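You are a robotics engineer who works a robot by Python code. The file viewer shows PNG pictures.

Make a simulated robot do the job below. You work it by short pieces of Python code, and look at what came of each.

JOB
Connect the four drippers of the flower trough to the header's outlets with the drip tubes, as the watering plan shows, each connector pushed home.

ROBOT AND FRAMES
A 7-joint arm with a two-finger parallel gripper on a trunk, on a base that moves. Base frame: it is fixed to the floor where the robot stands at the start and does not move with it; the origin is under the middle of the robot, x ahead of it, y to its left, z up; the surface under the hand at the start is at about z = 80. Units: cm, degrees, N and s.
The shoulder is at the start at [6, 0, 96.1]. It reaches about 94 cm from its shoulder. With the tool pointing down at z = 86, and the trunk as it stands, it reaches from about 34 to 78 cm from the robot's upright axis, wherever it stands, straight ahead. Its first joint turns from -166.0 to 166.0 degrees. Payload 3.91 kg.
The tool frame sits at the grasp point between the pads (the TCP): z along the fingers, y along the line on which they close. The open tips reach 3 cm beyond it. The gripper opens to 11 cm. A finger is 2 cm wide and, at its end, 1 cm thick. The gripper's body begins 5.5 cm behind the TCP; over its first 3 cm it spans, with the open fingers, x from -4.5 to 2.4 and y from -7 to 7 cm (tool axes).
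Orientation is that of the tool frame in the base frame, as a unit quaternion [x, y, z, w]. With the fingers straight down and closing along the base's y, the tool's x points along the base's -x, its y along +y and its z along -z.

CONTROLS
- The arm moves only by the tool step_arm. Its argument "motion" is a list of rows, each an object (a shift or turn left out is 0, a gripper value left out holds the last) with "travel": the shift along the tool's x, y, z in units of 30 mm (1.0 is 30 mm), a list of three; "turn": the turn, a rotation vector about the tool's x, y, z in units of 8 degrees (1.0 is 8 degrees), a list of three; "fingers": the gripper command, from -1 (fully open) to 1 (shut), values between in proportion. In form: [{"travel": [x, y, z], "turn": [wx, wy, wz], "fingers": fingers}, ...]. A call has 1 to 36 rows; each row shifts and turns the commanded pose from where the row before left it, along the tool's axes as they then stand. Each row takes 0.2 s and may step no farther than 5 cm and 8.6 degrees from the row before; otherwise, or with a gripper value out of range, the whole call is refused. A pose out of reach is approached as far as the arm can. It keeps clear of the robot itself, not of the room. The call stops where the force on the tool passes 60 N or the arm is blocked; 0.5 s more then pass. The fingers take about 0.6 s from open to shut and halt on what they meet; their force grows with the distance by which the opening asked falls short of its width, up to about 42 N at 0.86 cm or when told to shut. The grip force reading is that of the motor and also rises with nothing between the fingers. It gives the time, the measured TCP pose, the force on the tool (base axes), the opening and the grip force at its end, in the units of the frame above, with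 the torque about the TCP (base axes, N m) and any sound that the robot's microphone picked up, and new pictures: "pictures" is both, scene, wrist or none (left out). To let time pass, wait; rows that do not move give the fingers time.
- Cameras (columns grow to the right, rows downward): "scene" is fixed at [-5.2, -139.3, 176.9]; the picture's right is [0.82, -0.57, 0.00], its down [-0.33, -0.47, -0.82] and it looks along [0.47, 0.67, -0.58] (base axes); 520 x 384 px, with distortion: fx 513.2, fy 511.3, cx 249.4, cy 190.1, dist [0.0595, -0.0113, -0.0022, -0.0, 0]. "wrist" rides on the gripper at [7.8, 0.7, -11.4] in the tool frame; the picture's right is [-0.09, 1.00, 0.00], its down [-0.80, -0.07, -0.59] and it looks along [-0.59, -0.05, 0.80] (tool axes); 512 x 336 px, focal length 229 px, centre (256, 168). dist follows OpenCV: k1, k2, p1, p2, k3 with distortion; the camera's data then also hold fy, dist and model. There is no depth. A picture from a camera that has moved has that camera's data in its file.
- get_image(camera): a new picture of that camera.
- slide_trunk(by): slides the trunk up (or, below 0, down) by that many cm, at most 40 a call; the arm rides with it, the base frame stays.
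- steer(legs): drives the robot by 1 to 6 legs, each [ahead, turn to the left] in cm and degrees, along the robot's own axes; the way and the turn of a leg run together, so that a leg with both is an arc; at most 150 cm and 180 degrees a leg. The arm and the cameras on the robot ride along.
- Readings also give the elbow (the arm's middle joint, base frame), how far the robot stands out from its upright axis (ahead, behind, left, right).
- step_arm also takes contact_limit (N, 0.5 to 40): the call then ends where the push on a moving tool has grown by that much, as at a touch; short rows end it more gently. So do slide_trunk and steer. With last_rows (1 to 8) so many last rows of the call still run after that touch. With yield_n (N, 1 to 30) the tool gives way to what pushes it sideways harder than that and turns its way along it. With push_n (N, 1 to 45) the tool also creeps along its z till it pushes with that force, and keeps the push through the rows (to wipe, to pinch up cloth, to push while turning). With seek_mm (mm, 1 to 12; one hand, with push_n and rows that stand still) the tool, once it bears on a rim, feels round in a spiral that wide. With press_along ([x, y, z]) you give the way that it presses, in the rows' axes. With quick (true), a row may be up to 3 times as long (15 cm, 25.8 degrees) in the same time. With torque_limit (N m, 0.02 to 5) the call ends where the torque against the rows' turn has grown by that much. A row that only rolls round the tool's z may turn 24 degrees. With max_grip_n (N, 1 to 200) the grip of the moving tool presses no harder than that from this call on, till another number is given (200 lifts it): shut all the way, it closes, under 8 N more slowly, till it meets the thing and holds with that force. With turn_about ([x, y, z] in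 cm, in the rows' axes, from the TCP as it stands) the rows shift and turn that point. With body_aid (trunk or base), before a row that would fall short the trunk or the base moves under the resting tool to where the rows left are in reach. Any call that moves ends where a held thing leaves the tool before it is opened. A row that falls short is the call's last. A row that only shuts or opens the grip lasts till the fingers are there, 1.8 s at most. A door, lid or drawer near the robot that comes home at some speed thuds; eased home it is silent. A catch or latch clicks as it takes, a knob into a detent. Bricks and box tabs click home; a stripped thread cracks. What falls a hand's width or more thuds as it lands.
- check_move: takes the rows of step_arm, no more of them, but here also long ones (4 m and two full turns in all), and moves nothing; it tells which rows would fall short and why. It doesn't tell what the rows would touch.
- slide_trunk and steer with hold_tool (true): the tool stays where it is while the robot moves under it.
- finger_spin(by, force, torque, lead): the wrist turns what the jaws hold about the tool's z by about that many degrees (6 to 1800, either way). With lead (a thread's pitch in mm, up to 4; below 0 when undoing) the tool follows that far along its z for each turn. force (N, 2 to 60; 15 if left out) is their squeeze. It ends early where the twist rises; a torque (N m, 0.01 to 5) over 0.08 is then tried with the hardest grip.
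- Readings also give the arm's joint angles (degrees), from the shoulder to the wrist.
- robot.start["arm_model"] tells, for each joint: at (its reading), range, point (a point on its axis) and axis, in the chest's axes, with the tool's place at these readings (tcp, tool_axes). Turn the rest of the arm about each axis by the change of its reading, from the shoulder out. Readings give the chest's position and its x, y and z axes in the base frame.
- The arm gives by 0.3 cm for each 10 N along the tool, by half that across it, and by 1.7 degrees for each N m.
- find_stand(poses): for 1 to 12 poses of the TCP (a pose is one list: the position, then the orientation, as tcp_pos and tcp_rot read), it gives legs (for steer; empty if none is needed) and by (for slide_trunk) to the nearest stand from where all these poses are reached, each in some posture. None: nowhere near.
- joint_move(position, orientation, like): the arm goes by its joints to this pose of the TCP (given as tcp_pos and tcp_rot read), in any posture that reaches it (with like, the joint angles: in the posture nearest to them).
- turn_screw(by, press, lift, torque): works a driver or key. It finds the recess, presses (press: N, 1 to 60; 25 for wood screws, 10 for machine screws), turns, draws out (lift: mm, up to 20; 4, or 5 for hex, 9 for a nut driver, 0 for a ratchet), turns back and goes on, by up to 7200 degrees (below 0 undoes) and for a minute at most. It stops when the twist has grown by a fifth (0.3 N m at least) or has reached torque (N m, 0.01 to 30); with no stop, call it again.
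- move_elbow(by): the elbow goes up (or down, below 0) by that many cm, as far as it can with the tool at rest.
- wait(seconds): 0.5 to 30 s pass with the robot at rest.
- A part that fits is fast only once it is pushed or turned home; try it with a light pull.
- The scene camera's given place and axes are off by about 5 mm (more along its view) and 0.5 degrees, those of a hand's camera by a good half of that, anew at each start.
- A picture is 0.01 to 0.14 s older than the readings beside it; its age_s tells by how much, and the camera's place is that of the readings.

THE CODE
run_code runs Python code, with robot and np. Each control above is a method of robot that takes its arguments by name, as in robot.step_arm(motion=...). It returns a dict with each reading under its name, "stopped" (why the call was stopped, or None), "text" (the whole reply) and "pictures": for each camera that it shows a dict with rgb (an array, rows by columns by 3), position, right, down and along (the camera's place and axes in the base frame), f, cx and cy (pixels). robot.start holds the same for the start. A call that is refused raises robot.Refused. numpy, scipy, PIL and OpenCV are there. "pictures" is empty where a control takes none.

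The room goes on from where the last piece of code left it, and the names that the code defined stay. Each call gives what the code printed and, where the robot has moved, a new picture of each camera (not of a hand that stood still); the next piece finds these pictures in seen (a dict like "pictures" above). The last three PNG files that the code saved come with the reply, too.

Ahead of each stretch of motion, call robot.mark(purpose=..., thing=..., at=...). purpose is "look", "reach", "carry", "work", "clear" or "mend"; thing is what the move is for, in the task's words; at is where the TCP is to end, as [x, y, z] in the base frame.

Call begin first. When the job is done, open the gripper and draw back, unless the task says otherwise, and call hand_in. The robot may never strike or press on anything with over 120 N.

Request:
begin()

```text
The code runs in /workdir/runs/start0.
t: 0.0
tcp_pos: [37.92, -16.17, 115.96]
tcp_rot: [-0.001, 1.0, 0.0, 0.0]
wrist_force: [-1.5, 0.2, 0.3]
wrist_torque: [0.01, 0.02, -0.01]
gripper_width: 11.01
gripper_force: 0.1
joint angles: [17.5, -4.8, -8.6, 97.5, -0.7, 87.3, -26.0]
elbow: [6.34, -0.64, 134.43]
trunk travel left (down, up): [-40.6, 20.4]
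robot x, y, heading: [-0.03, -0.04, 0.1]
stands out: [43.1, 25.0, 25.8, 25.8]
chest position: [-0.06, 0.08, 96.22]
chest axes: [[1.0, 0.0, 0.0], [0.0, 1.0, 0.0], [0.0, 0.0, 1.0]]
at 0 s; pictures: scene, wrist
```

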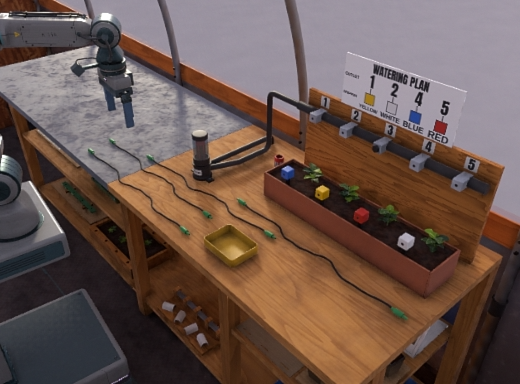

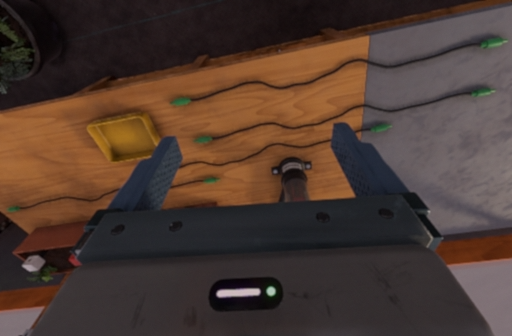

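```python
from PIL import Image
import cv2, json
print(robot.start.keys())
for k,v in robot.start.items():
    if k not in ('pictures',): print(k, v)
P=robot.start['pictures']
for c in P:
    print(c,{k:v for k,v in P[c].items() if k!='rgb'})
def up(p,name,box=None,s=3):
    im=Image.fromarray(np.asarray(p['rgb']).astype(np.uint8))
    if box: im=im.crop(box)
    im=im.resize((im.width*s,im.height*s),Image.LANCZOS)
    im.save(name)
up(P['scene'],'s.png',s=3)
up(P['scene'],'s2.png',box=(260,40,520,300),s=5)
up(P['wrist'],'w.png',s=3)
```

```text
dict_keys(['stopped', 'text', 't', 'tcp_pos', 'tcp_rot', 'wrist_force', 'wrist_torque', 'gripper_width', 'gripper_force', 'joint angles', 'elbow', 'trunk travel left (down, up)', 'robot x, y, heading', 'stands out', 'chest position', 'chest axes', 'pictures', 'arm_model'])
stopped None
text t: 0.0
tcp_pos: [37.92, -16.17, 115.96]
tcp_rot: [-0.001, 1.0, 0.0, 0.0]
wrist_force: [-1.5, 0.2, 0.3]
wrist_torque: [0.01, 0.02, -0.01]
gripper_width: 11.01
gripper_force: 0.1
joint angles: [17.5, -4.8, -8.6, 97.5, -0.7, 87.3, -26.0]
elbow: [6.34, -0.64, 134.43]
trunk travel left (down, up): [-40.6, 20.4]
robot x, y, heading: [-0.03, -0.04, 0.1]
stands out: [43.1, 25.0, 25.8, 25.8]
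chest position: [-0.06, 0.08, 96.22]
chest axes: [[1.0, 0.0, 0.0], [0.0, 1.0, 0.0], [0.0, 0.0, 1.0]]
t 0.0
tcp_pos [37.92, -16.17, 115.96]
tcp_rot [-0.001, 1.0, 0.0, 0.0]
wrist_force [-1.5, 0.2, 0.3]
wrist_torque [0.01, 0.02, -0.01]
gripper_width 11.01
gripper_force 0.1
joint angles [17.5, -4.8, -8.6, 97.5, -0.7, 87.3, -26.0]
elbow [6.34, -0.64, 134.43]
trunk travel left (down, up) [-40.6, 20.4]
robot x, y, heading [-0.03, -0.04, 0.1]
stands out [43.1, 25.0, 25.8, 25.8]
chest position [-0.06, 0.08, 96.22]
chest axes [[1.0, 0.0, 0.0], [0.0, 1.0, 0.0], [0.0, 0.0, 1.0]]
arm_model {'at': [17.47, -4.85, -8.63, 97.48, -0.72, 87.31, -26.03], 'range': [[-164.0, 164.0], [-84.0, 118.0], [-147.0, 147.0], [2.0, 147.0], [-164.0, 164.0], [-115.0, 115.0], [-172.0, 172.0]], 'point': [[6.0, 0.0, -15.99], [6.0, 0.0, 0.01], [5.08, 0.29, 11.37], [6.32, -0.7, 38.19], [16.51, -5.73, 41.44], [37.87, -16.16, 40.32], [37.87, -16.16, 33.32]], 'axis': [[0.0, 0.0, -1.0], [0.3002, 0.9539, 0.0], [-0.0806, 0.0253, 0.9964], [0.4394, 0.8982, 0.0127], [0.8976, -0.4384, -0.0469], [0.4389, 0.8986, 0.0002], [0.0001, 0.0002, -1.0]], 'slides': [False, False, False, False, False, False, False], 'tcp': [37.87, -16.16, 19.82], 'tool_axes': [[-1.0, 0.0, -0.0001], [0.0, 1.0, 0.0002], [0.0001, 0.0002, -1.0]]}
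scene {'position': array([  -5.2, -139.3,  176.9]), 'right': array([ 0.8201, -0.5722,  0.    ]), 'down': array([-0.3304, -0.4737, -0.8164]), 'along': array([ 0.4671,  0.6695, -0.5775]), 'f': 513.2, 'cx': 249.4, 'cy': 190.1, 'fy': 511.3, 'dist': array([ 0.0595, -0.0113, -0.0022, -0.    ,  0.    ]), 'model': 'radial', 'age_s': 0.113}
wrist {'position': array([ 30.11, -15.4 , 127.27]), 'right': array([0.0866, 0.9962, 0.0011]), 'down': array([ 0.8009, -0.0702,  0.5946]), 'along': array([ 0.5924, -0.0505, -0.804 ]), 'f': 229.2, 'cx': 256.0, 'cy': 168.0, 'age_s': 0.128}
at 0 s; pictures: s.png, s2.png, w.png
```

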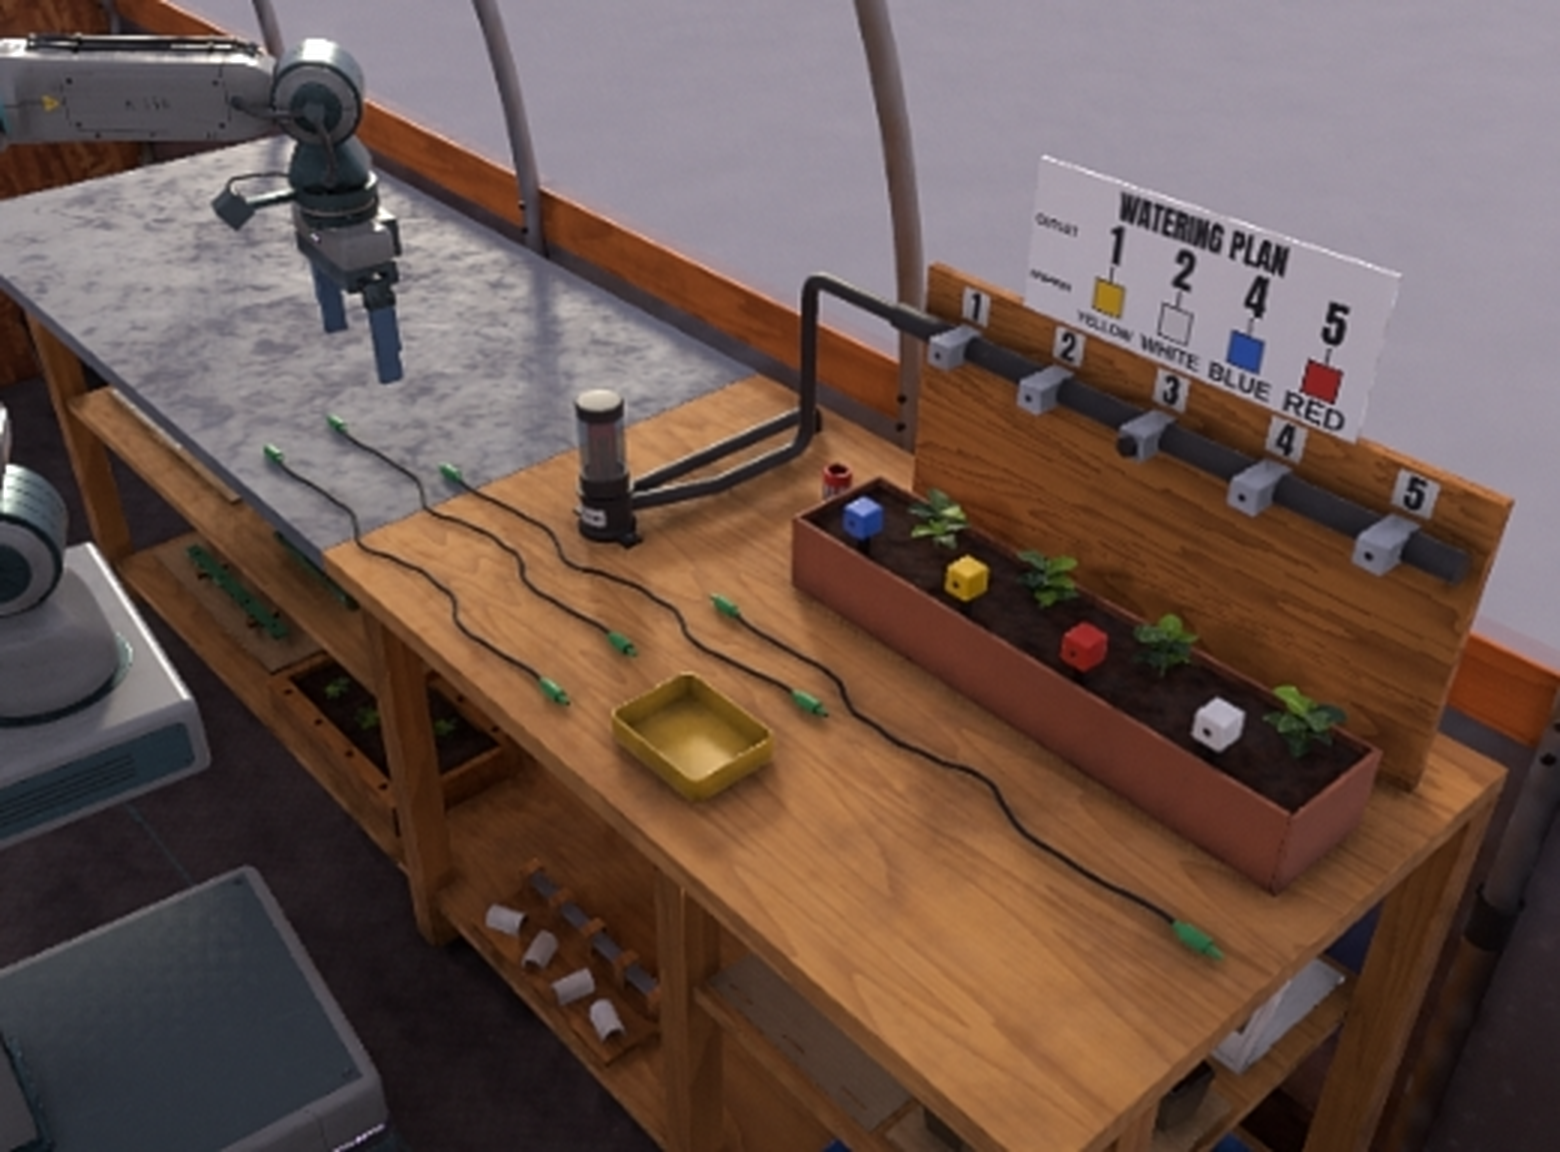

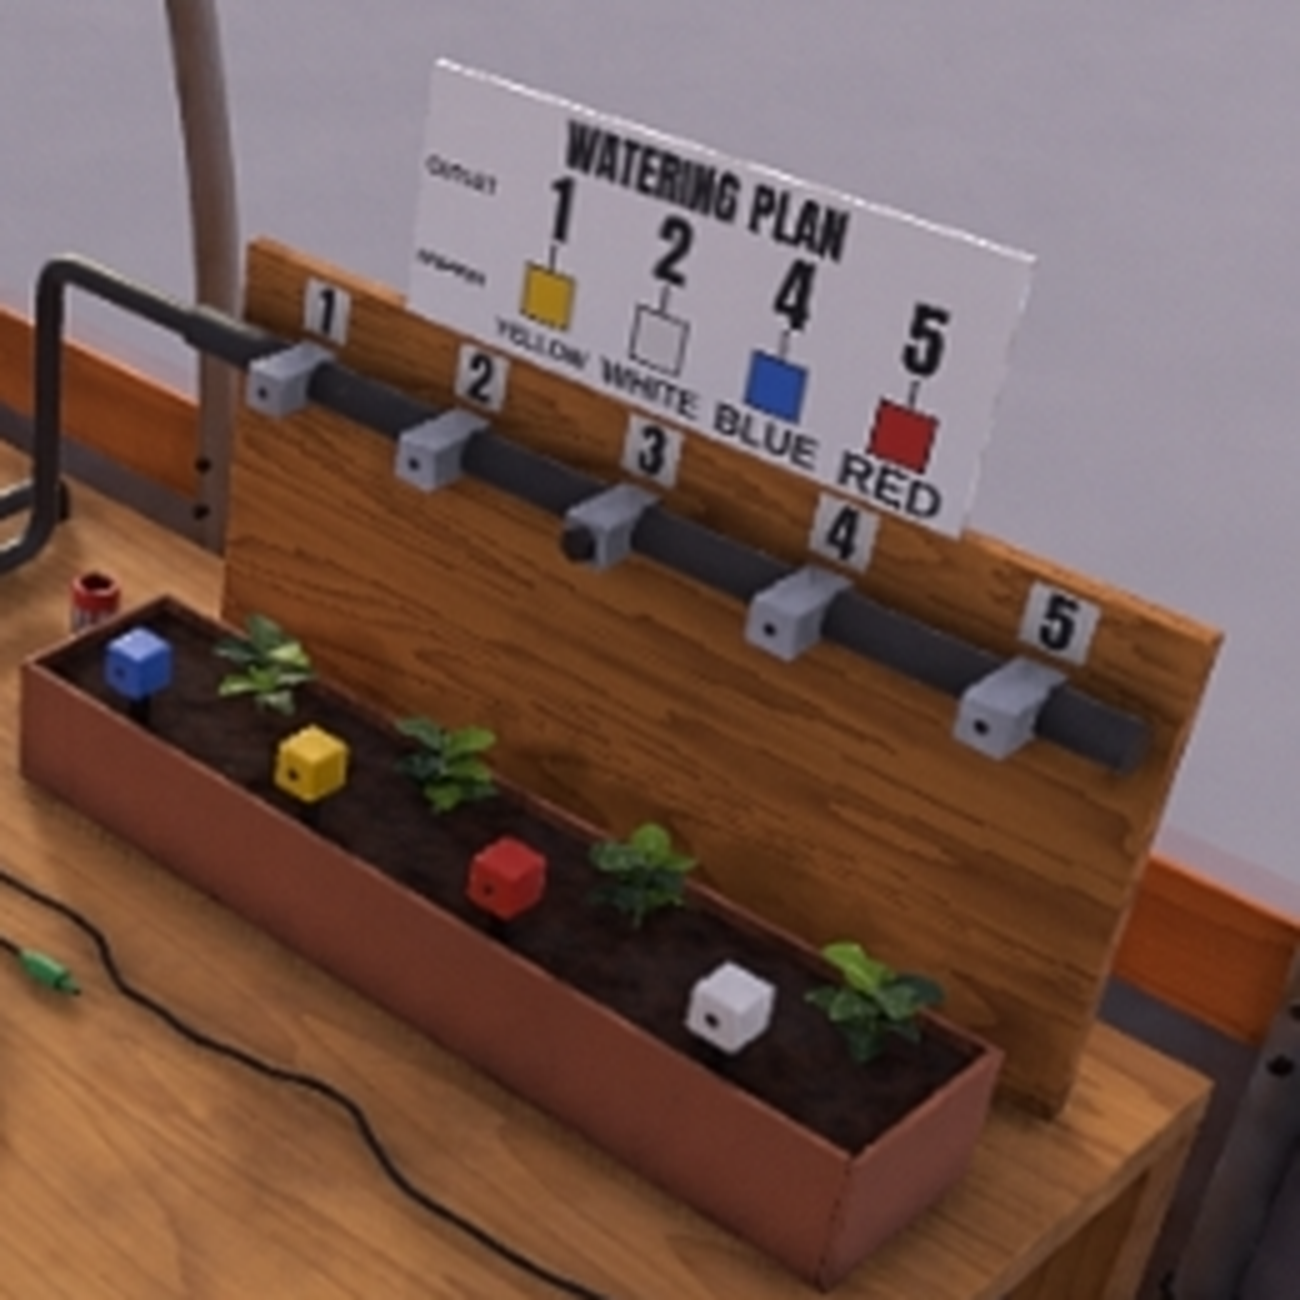

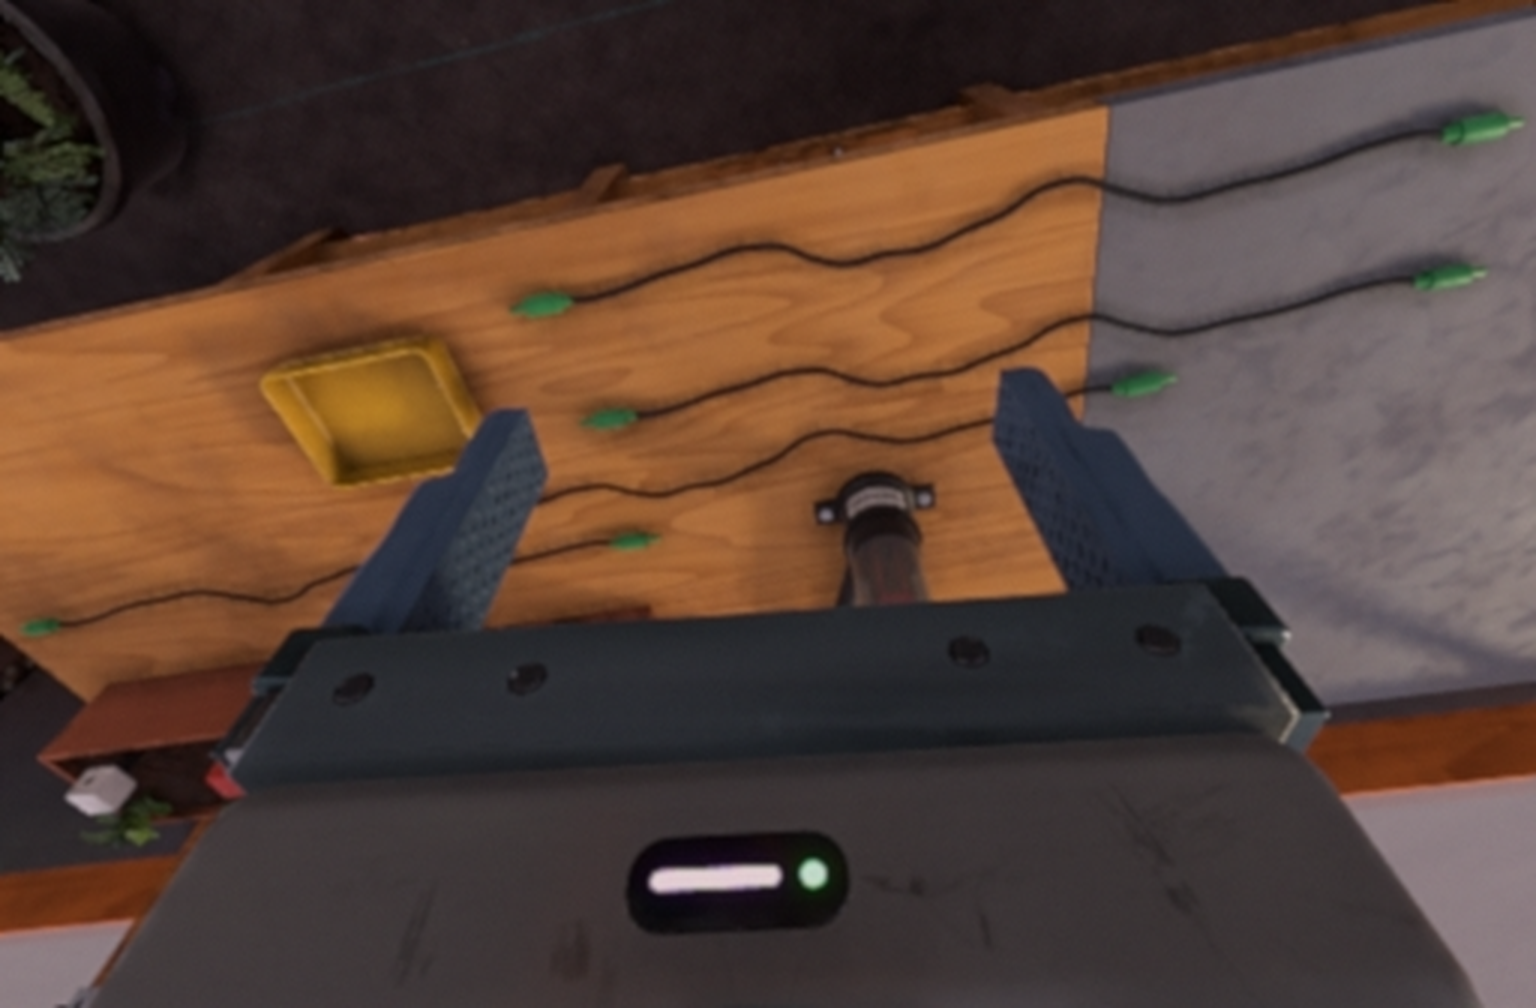

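```python
from scipy.spatial.transform import Rotation as Rot
np.set_printoptions(precision=2,suppress=True,linewidth=150)
def Kd(p):
    K=np.array([[p['f'],0,p['cx']],[0,p.get('fy',p['f']),p['cy']],[0,0,1.]])
    d=np.array(p.get('dist',np.zeros(5)),float)
    return K,d
def Rc(p): return np.array([p['right'],p['down'],p['along']],float)
def ray(p,uv):
    K,d=Kd(p)
    n=cv2.undistortPoints(np.array([[uv]],float),K,d)[0,0]
    v=Rc(p).T@np.array([n[0],n[1],1.]); return np.array(p['position'],float),v/np.linalg.norm(v)
def proj(p,X):
    K,d=Kd(p); X=np.atleast_2d(np.array(X,float))
    c=(X-np.array(p['position']))@Rc(p).T
    uv=cv2.projectPoints(c,np.zeros(3),np.zeros(3),K,d)[0][:,0]
    return uv if len(uv)>1 else uv[0]
def onz(p,uv,z):
    o,v=ray(p,uv); return o+v*(z-o[2])/v[2]
def tri(obs):
    A=np.zeros((3,3));b=np.zeros(3)
    for p,uv in obs:
        o,v=ray(p,uv);M=np.eye(3)-np.outer(v,v);A+=M;b+=M@o
    X=np.linalg.solve(A,b)
    return X,[np.round(proj(p,X)-uv,2) for p,uv in obs]
def avg(cam,n=8):
    ims=[]
    for i in range(n):
        p=robot.get_image(camera=cam)['pictures'][cam]; ims.append(np.asarray(p['rgb'],float))
    p=dict(p);p['rgb']=np.mean(ims,0);return p
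S0=avg('scene');W0=avg('wrist')
def f3(u,v,s=3,o=(0,0)): return np.array([(u+.5)/s-.5+o[0],(v+.5)/s-.5+o[1]])
pairs={'A+':((273,454),(1478,128)),'A-':((553,690),(545,304)),'B+':((338,425),(1446,277)),'B-':((621,643),(612,418)),'C+':((451,472),(1141,384)),'D+':((725,606),(630,541)),'D-':((1193,937),(42,627)),'corner':((324,553),(1110,106)),'white':((1219,722),(102,790))}
for k,(a,b) in pairs.items():
    print(k,tri([(S0,f3(*a)),(W0,f3(*b))]),onz(S0,f3(*a),80.7),onz(W0,f3(*b),80.7))
for k,a in {'C-':(808,702),'tableFR':(1505,768),'tableFront1':(1075,1150),'troughL':(795,583),'troughR':(1275,888),'tray':(695,800),'filter':(606,540),'boardR':(1415,790),'backcorner':(758,377)}.items():
    print(k,onz(S0,f3(*a),80))
up(S0,'s.png',s=3); up(S0,'s2.png',box=(260,90,520,300),s=6)
print(robot.get_image(camera='scene')['text'])
```

```text
A+ (array([40.44, 28.05, 78.97]), [array([ 0.13, -0.03]), array([ 0.23, -0.29])]) [39.58 25.12 80.7 ] [40.12 26.48 80.7 ]
A- (array([ 45.94, -32.51,  79.98]), [array([ 0.34, -0.23]), array([-0.01, -0.63])]) [ 45.42 -33.33  80.7 ] [ 45.82 -32.28  80.7 ]
B+ (array([50.05, 31.01, 78.6 ]), [array([ 0.26, -0.14]), array([ 0.26, -0.55])]) [48.74 27.34 80.7 ] [49.3  29.01 80.7 ]
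B- (array([ 55.3 , -29.84,  79.99]), [array([ 0.31, -0.28]), array([-0.01, -0.57])]) [ 54.71 -30.71  80.7 ] [ 55.07 -29.65  80.7 ]
C+ (array([56.02, 10.77, 79.78]), [array([ 0.28, -0.24]), array([ 0.07, -0.6 ])]) [55.28  9.26 80.7 ] [55.67 10.28 80.7 ]
D+ (array([ 67.42, -30.91,  80.26]), [array([ 0.29, -0.37]), array([-0.03, -0.58])]) [ 66.91 -31.51  80.7 ] [ 67.27 -30.79  80.7 ]
D- (array([ 72.99, -90.02,  80.42]), [array([ 0.33, -0.39]), array([-0.02, -0.47])]) [ 72.6  -90.22  80.7 ] [ 72.9 -89.7  80.7]
corner (array([37.41,  5.26, 78.27]), [array([-0.09,  0.  ]), array([-0.05,  0.14])]) [36.38  1.69 80.7 ] [37.03  4.24 80.7 ]
white (array([ 83.04, -81.29,  92.07]), [array([ 0.04, -0.04]), array([ 0.  , -0.09])]) [ 94.83 -73.53  80.7 ] [ 100.17 -102.6    80.7 ]
C- [ 65.22 -48.36  80.  ]
tableFR [111.77 -92.05  80.  ]
tableFront1 [ 51.36 -98.46  80.  ]
troughL [ 75.97 -31.59  80.  ]
troughR [ 82.88 -90.07  80.  ]
tray [ 48.71 -53.51  80.  ]
filter [ 63.49 -12.78  80.  ]
boardR [102.63 -89.28  80.  ]
backcorner [99.73  9.06 80.  ]
taken
at 0 s; pictures: s.png, s2.png
```

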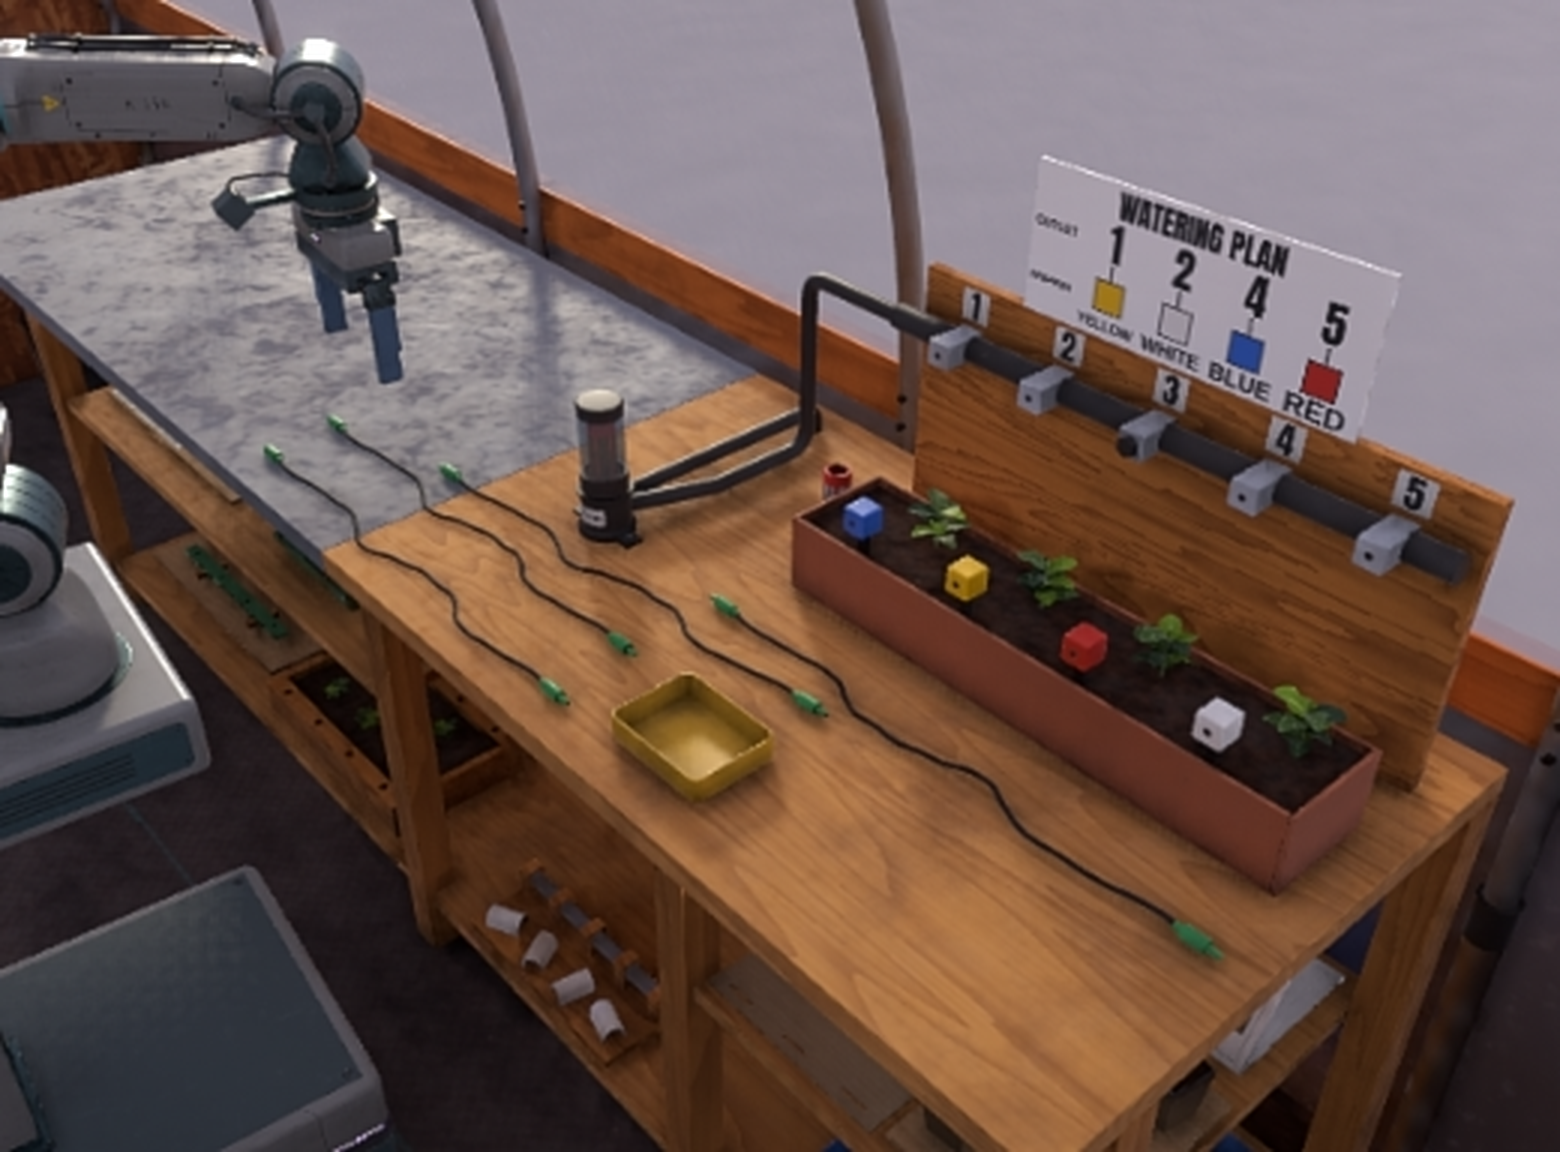

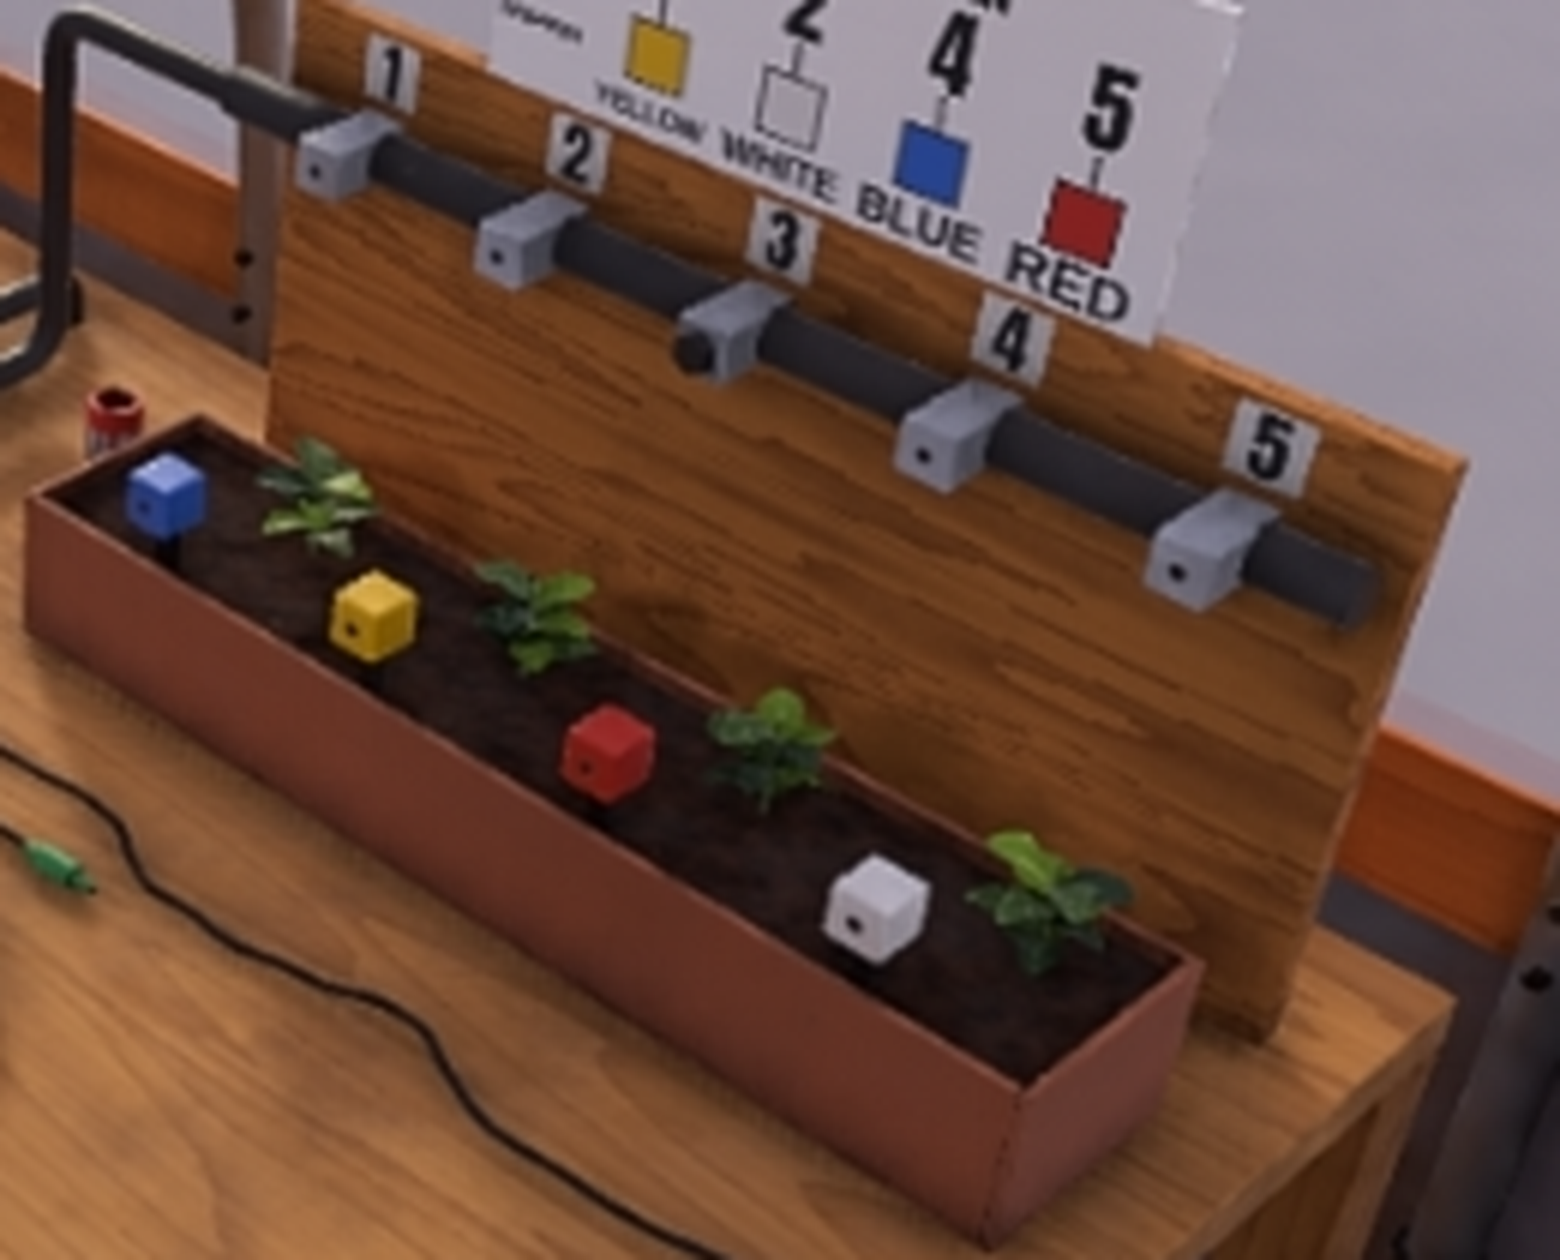

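```python
for z in (20,25,30,35): print('base',z,onz(S0,f3(245,870),z),onz(S0,f3(385,1095),z))
for z in (70,75,78,80): print('plat',z,onz(S0,f3(90,545),z),onz(S0,f3(200,708),z))
for z in (0,): print('leg',onz(S0,f3(432,945),0),onz(S0,f3(418,925),0))
for z in (79,79.5,80):
    a=onz(S0,f3(324,553),z);b=onz(S0,f3(905,1040),z);c=onz(S0,f3(795,583),z);d=onz(S0,f3(1275,888),z);e=onz(S0,f3(1075,1150),z);f=onz(S0,f3(1505,768),z)
    print(z,a,b,np.degrees(np.arctan2((b-a)[0],-(b-a)[1])),np.degrees(np.arctan2((d-c)[0],-(d-c)[1])),np.degrees(np.arctan2((f-e)[1],(f-e)[0])))
a=onz(W0,f3(1110,106),79.5);b=onz(W0,f3(2,340),79.5);print(a,b,np.degrees(np.arctan2((b-a)[0],-(b-a)[1])))
yaw=np.radians(6.5); nn=np.array([np.cos(yaw),np.sin(yaw),0]); uu=np.array([np.sin(yaw),-np.cos(yaw),0])
def onplane(p,uv,n,d):
    o,v=ray(p,uv); return o+v*(d-n@o)/(n@v)
f6=lambda u,v:f3(u,v,6,(260,90))
spx={'blue':f6(145,507),'yellow':f6(352,630),'red':f6(585,767),'white':f6(853,923),'o1':f6(315,171),'o2':f6(496,257),'o4':f6(923,455),'o5':f6(1177,572)}
print('board',nn@onz(S0,f3(1410,790),79.7),'trough',nn@onz(S0,f3(1275,888),79.7),nn@onz(S0,f3(795,583),79.5),'white',nn@np.array([83.04,-81.29,92.07]),'edge',nn@a,nn@b)
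for k,uv in spx.items():
    for d in ((71.7,) if k[0]!='o' else (84,85.5,87)):
        X=onplane(S0,uv,nn,d);print(k,d,X,round(uu@X,1))
up(W0,'w.png',box=(460,25,512,105),s=14)
up(S0,'s.png',box=(380,295,420,330),s=24)
```

```text
base 20 [23.93 23.62 20.  ] [ 24.68 -21.17  20.  ]
base 25 [23.   18.43 25.  ] [ 23.73 -24.93  25.  ]
base 30 [22.07 13.24 30.  ] [ 22.78 -28.7   30.  ]
base 35 [21.14  8.05 35.  ] [ 21.83 -32.46  35.  ]
plat 70 [18.5  35.05 70.  ] [19.04 -2.78 70.  ]
plat 75 [17.4 26.9 75. ] [17.9  -9.16 75.  ]
plat 78 [16.73 22.01 78.  ] [ 17.22 -12.99  78.  ]
plat 80 [16.29 18.74 80.  ] [ 16.77 -15.55  80.  ]
leg [44.7  13.94 -0.  ] [44.66 18.67  0.  ]
79 [37.12  4.18 79.  ] [ 48.03 -83.87  79.  ] 7.068071023938261 6.733896379726414 6.06385763347056
79.5 [36.9   3.45 79.5 ] [ 47.76 -84.15  79.5 ] 7.068071023938263 6.73389637972641 6.063857633470555
80 [36.68  2.72 80.  ] [ 47.49 -84.43  80.  ] 7.068071023938265 6.733896379726405 6.063857633470576
[37.21  4.74 79.5 ] [ 45.41 -73.1   79.5 ] 6.016944961590731
board 91.87746464791036 trough 72.43514756802819 72.38563133949035 white 73.30391764819069 edge 37.50373101854285 36.84384383411505
blue 71.7 [ 76.71 -39.89  91.97] 48.3
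yellow 71.7 [ 78.28 -53.7   91.88] 62.2
red 71.7 [ 79.85 -67.48  91.85] 76.1
white 71.7 [ 81.44 -81.37  91.88] 90.1
o1 84 [ 88.78 -37.21 105.98] 47.0
o1 85.5 [ 90.13 -35.75 104.96] 45.7
o1 87 [ 91.47 -34.29 103.95] 44.4
o2 84 [ 90.1  -48.77 105.91] 58.7
o2 85.5 [ 91.46 -47.47 104.9 ] 57.5
o2 87 [ 92.82 -46.18 103.88] 56.4
o4 84 [ 92.75 -72.05 105.94] 82.1
o4 85.5 [ 94.15 -71.09 104.93] 81.3
o4 87 [ 95.55 -70.12 103.91] 80.5
o5 84 [ 94.08 -83.73 105.95] 93.8
o5 85.5 [ 95.5  -82.94 104.94] 93.2
o5 87 [ 96.92 -82.14 103.92] 92.6
at 0 s; pictures: w.png, s.png
```

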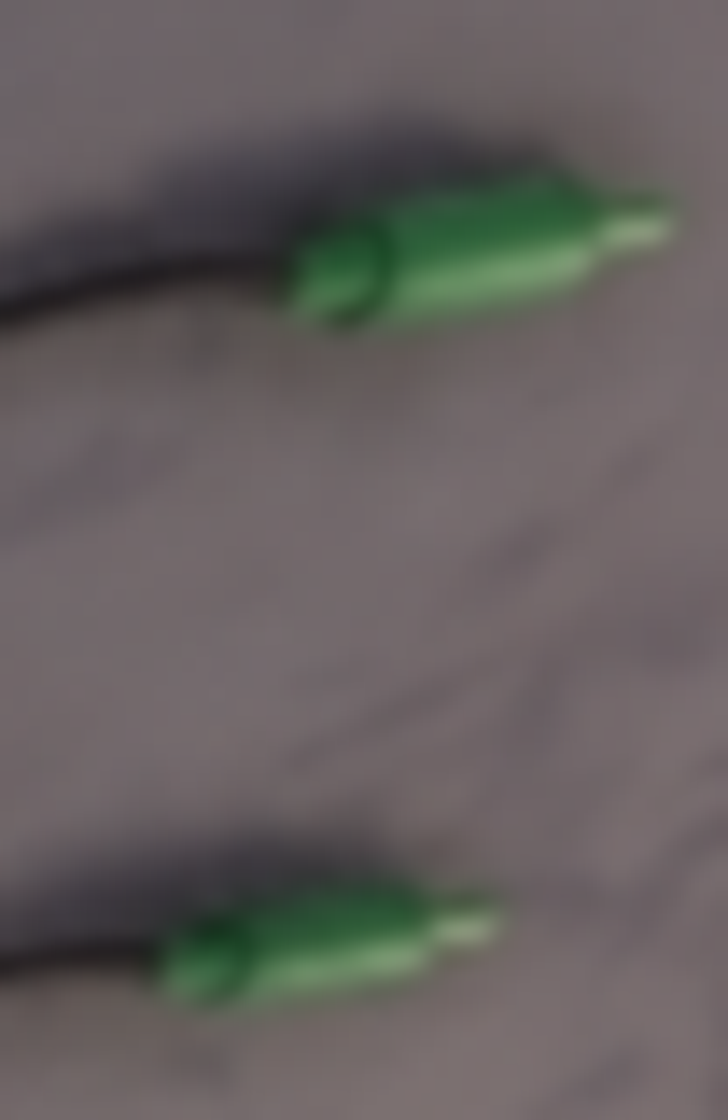

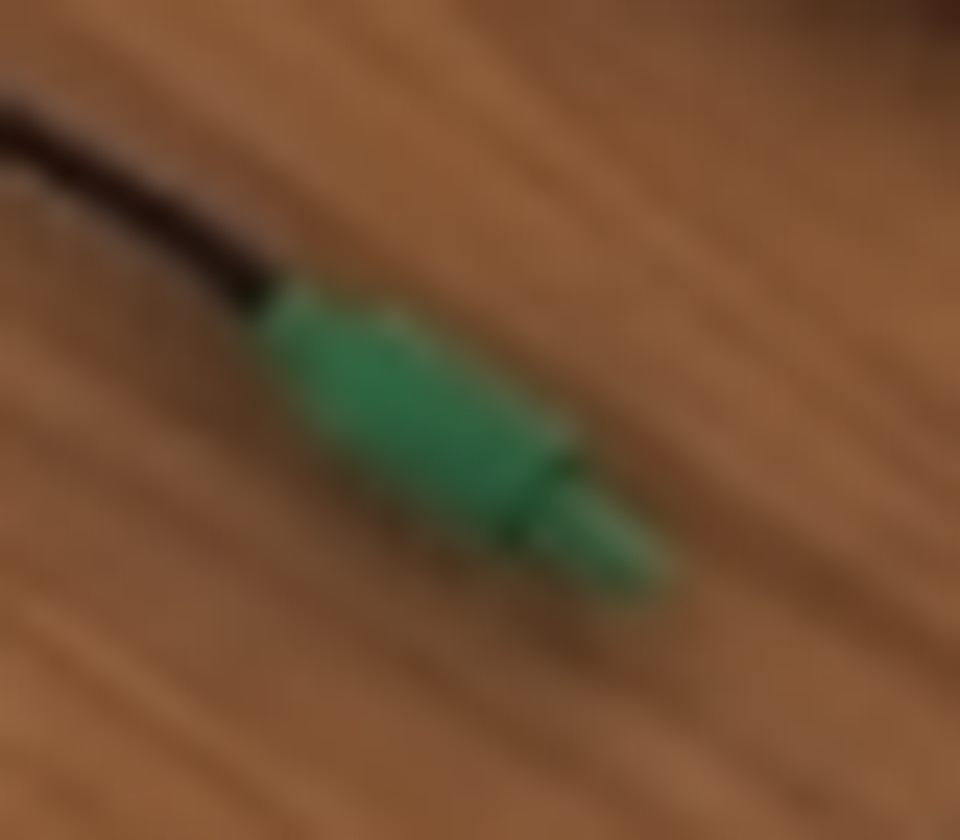

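```python
zz=np.array([0,0,1.])
def sn(X): X=np.array(X);return np.array([uu@X,nn@X,X[2]])
def W(s,n,z): return s*uu+n*nn+z*zz
for nm,uv,z in [('midleg',(625,168),0),('midleg2',(600,168),0),('leg r',(330,232),0),('leg l',(985,85),0),('potbottom',(186,130),0),('potrim',(121,170),25),('potrim',(121,170),35)]:
    print(nm,sn(onz(W0,f3(*uv),z)))
print(sn(onz(S0,f3(432,945),0)))
AM=robot.start['arm_model']
def fk(q):
    T=np.eye(4);pts=[]
    for i in range(7):
        a=np.array(AM['axis'][i]);a/=np.linalg.norm(a);p=np.array(AM['point'][i])
        pts.append(T[:3,:3]@p+T[:3,3])
        R=Rot.from_rotvec(a*np.radians(q[i]-AM['at'][i])).as_matrix()
        M=np.eye(4);M[:3,:3]=R;M[:3,3]=p-R@p;T=T@M
    return T[:3,:3]@np.array(AM['tcp'])+T[:3,3],T[:3,:3]@np.array(AM['tool_axes']).T,pts
from scipy.optimize import least_squares
def ik(p,R,q0,chest,head):
    Rb=Rot.from_euler('z',head,degrees=True).as_matrix()
    p=Rb.T@(p-chest);R=Rb.T@R;rg=np.array(AM['range'])
    def res(q):
        a,b,_=fk(q);return np.r_[a-p,20*Rot.from_matrix(b.T@R).as_rotvec(),0.002*(q-q0)]
    s=least_squares(res,np.clip(q0,rg[:,0]+1,rg[:,1]-1),bounds=(rg[:,0],rg[:,1]));return s.x,np.linalg.norm(s.fun[:6])
def toolR(yawdeg,th):
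    a=np.array([np.cos(np.radians(yawdeg)),np.sin(np.radians(yawdeg)),0]);t=np.radians(th)
    z=-np.cos(t)*zz+np.sin(t)*a;x=-np.cos(t)*a-np.sin(t)*zz
    return np.array([x,np.cross(z,x),z]).T
q0=np.array(AM['at'])
for h in (96.2,108):
  ch=W(66,10,h)
  for nm,P_,yw in [('D-',(97.7,62.3,80.7),-90),('red',(76,69.7,92),0),('B-',(36,52,80.7),-90),('white',(90,69.7,92),0),('D+',(38,63,80.7),90),('o5',(93,84,105),0),('o1',(46,84,105),0),('A-',(37.5,42,80.7),-90),('A+',(0,44,80.7),90)]:
    R=toolR(yw+6.5,25);q,e=ik(W(*P_)-2.3*R[:,2],R,q0,ch,6.5);print(h,nm,q,round(e,2))
```

```text
midleg [47.04 46.19  0.  ]
midleg2 [51.17 45.35  0.  ]
leg r [101.77  45.68  -0.  ]
leg l [-12.77  46.07   0.  ]
potbottom [115.71  26.44   0.  ]
potrim [108.64  29.27  25.  ]
potrim [99.85 29.16 35.  ]
[-8.79 45.99 -0.  ]
96.2 D- [ -8.26  45.41 -47.33 102.69  17.53  32.02  50.25] 0.0
96.2 red [ 12.04  17.88  -0.88 110.07  12.05  28.12 -22.26] 0.0
96.2 B- [-71.86  42.96 -34.15  97.65   4.72  62.38 129.13] 0.0
96.2 white [ 29.08  24.38   0.65  99.9   20.04  35.12 -42.9 ] 0.0
96.2 D+ [  5.53  40.02  36.22 104.5    1.45  31.59 -69.36] 0.0
96.2 o5 [ 24.32  44.87  -1.3   42.81  11.96  69.8  -26.96] 0.0
96.2 o1 [-22.03  38.48  -6.38  54.51  -3.9   63.35  18.88] 0.0
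96.2 A- [-78.51  33.08 -28.58 113.43  -0.22  56.78 141.45] 0.0
96.2 A+ [-53.28  51.63  18.13  73.16  -4.74  34.22 -24.65] 0.0
108 D- [ -5.09  58.58 -42.28 102.32  31.99  21.69  43.06] 0.0
108 red [ 18.46  29.75   6.94 115.48  11.21  10.76 -23.74] 0.0
108 B- [-74.92  58.81 -38.86  97.28  19.74  52.57 121.54] 0.0
108 white [ 38.44  35.45  12.89 105.21  14.29  18.56 -42.02] 0.0
108 D+ [  5.05  54.83  35.48 104.12 -12.68  19.97 -62.86] 0.0
108 o5 [ 24.78  45.34  -0.08  61.24  13.22  51.23 -31.1 ] 0.0
108 o1 [-24.14  40.87  -9.13  69.93  -2.42  45.76  19.79] 0.0
108 A- [-87.9   54.15 -41.03 113.05  25.18  46.41 123.08] 0.0
108 A+ [-54.21  62.47  16.52  72.73  -5.18  23.96 -26.5 ] 0.0
at 0 s; pictures: none, as the robot has not moved
```

```python
robot.mark(purpose='reach',thing='drip tubes and flower trough',at=W(79.2,50.9,116).round(1).tolist())
r=robot.steer(legs=[[0,-83.6],[50,0],[20.4,90]])
print(r['text'])
```

```text
t: 10.4
tcp_pos: [58.42, -72.56, 115.85]
tcp_rot: [-0.057, 0.998, 0.001, 0.0]
wrist_force: [-0.8, 0.0, 0.2]
wrist_torque: [-0.03, 0.0, 0.01]
gripper_width: 11.01
gripper_force: 0.0
joint angles: [17.4, -4.9, -8.6, 97.6, -0.7, 87.2, -26.0]
elbow: [25.59, -60.85, 134.55]
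trunk travel left (down, up): [-40.6, 20.4]
robot x, y, heading: [19.09, -60.86, 6.6]
stands out: [43.0, 25.8, 25.8, 25.8]
chest position: [19.11, -60.77, 96.01]
chest axes: [[0.9934, 0.1144, 0.0001], [-0.1144, 0.9934, 0.0], [-0.0001, 0.0, 1.0]]
at 10 s; pictures: scene, wrist
```

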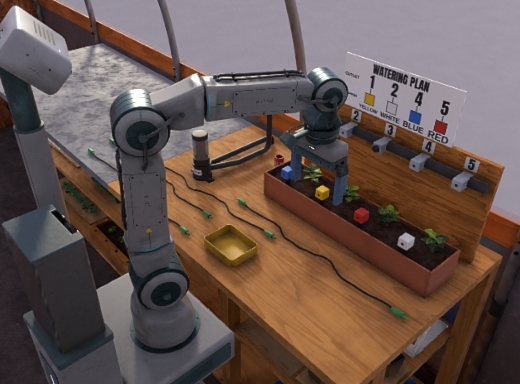

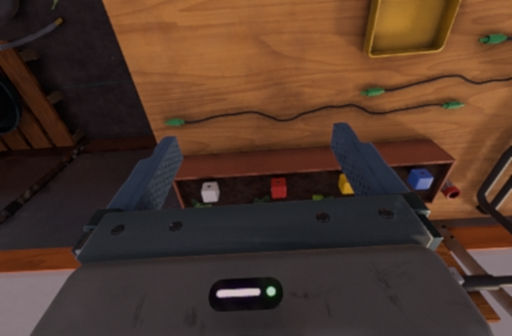

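```python
last=r
def pose(r=None):
    r=r or last; return np.array(r['tcp_pos'],float),Rot.from_quat(r['tcp_rot']).as_matrix()
views={}
def snap(name,n=6):
    p=avg('wrist',n);p['tcp']=pose();views[name]=p;return p
W1=snap('w1')
print({k:v for k,v in W1.items() if k!='rgb'}, r['tcp_rot'], r['tcp_pos'])
up(W1,'w.png',box=(140,10,512,230),s=4)
def green(p,thr=18):
    a=np.asarray(p['rgb'],float);g=a[...,1]-np.maximum(a[...,0],a[...,2])
    n,lab,st,c=cv2.connectedComponentsWithStats((g>thr).astype(np.uint8))
    return [(c[i],st[i]) for i in range(1,n) if st[i,4]>15]
for c,st in green(W1): print(c,st,onz(W1,c,80.7),sn(onz(W1,c,80.7)))
print()
for c,st in green(W0): print(c,st,onz(W0,c,80.7),sn(onz(W0,c,80.7)))
```

```text
{'position': array([ 50.7 , -72.62, 127.32]), 'right': array([-0.03,  1.  , -0.  ]), 'down': array([0.8 , 0.02, 0.6 ]), 'along': array([ 0.59,  0.01, -0.8 ]), 'f': 229.2, 'cx': 256.0, 'cy': 168.0, 'age_s': 0.129, 'tcp': (array([ 58.42, -72.56, 115.85]), array([[-0.99, -0.11, -0.  ],
       [-0.11,  0.99,  0.  ],
       [-0.  ,  0.  , -1.  ]]))} [-0.057, 0.998, 0.001, 0.0] [58.42, -72.56, 115.85]
[493.89  38.5 ] [481  35  26   8 144] [ 55.41 -30.05  80.7 ] [36.13 51.65 80.7 ]
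[373.01  91.39] [364  89  19   6  83] [ 65.29 -48.51  80.7 ] [55.59 59.37 80.7 ]
[451.47 104.77] [444 102  16   6  64] [ 67.65 -31.11  80.7 ] [38.57 63.7  80.7 ]
[174.78 121.77] [167 119  16   6  69] [ 73.   -89.95  80.7 ] [97.64 62.35 80.7 ]
[269.03 287.28] [266 285   8   6  32] [146.2  -64.86  80.7 ] [ 80.99 137.92  80.7 ]
[271.31 294.5 ] [267 292  10   6  42] [152.43 -63.51  80.7 ] [ 80.36 144.26  80.7 ]

[492.56  42.65] [481  38  26  10 165] [40.17 26.55 80.7 ] [-21.83  42.92  80.7 ]
[481.88  92.04] [472  89  22   7 106] [49.31 29.05 80.7 ] [-23.28  52.28  80.7 ]
[181.1  100.98] [173  98  17   7  82] [ 45.81 -32.33  80.7 ] [37.3  41.86 80.7 ]
[380.34 127.85] [371 124  20   8  97] [55.72 10.37 80.7 ] [-4.   56.53 80.7 ]
[203.39 139.04] [197 137  14   5  51] [ 55.07 -29.71  80.7 ] [35.76 51.35 80.7 ]
[210. 180.] [206 179   9   3  25] [ 67.27 -30.71  80.7 ] [38.13 63.37 80.7 ]
[ 12.78 208.7 ] [  9 207   9   4  23] [ 72.89 -89.96  80.7 ] [97.63 62.24 80.7 ]
[269.13 287.39] [266 285   8   6  31] [125.71 -18.23  80.7 ] [ 32.34 122.84  80.7 ]
[271.47 294.33] [267 292  10   6  43] [131.78 -17.55  80.7 ] [ 32.35 128.95  80.7 ]
at 10 s; pictures: w.png
```

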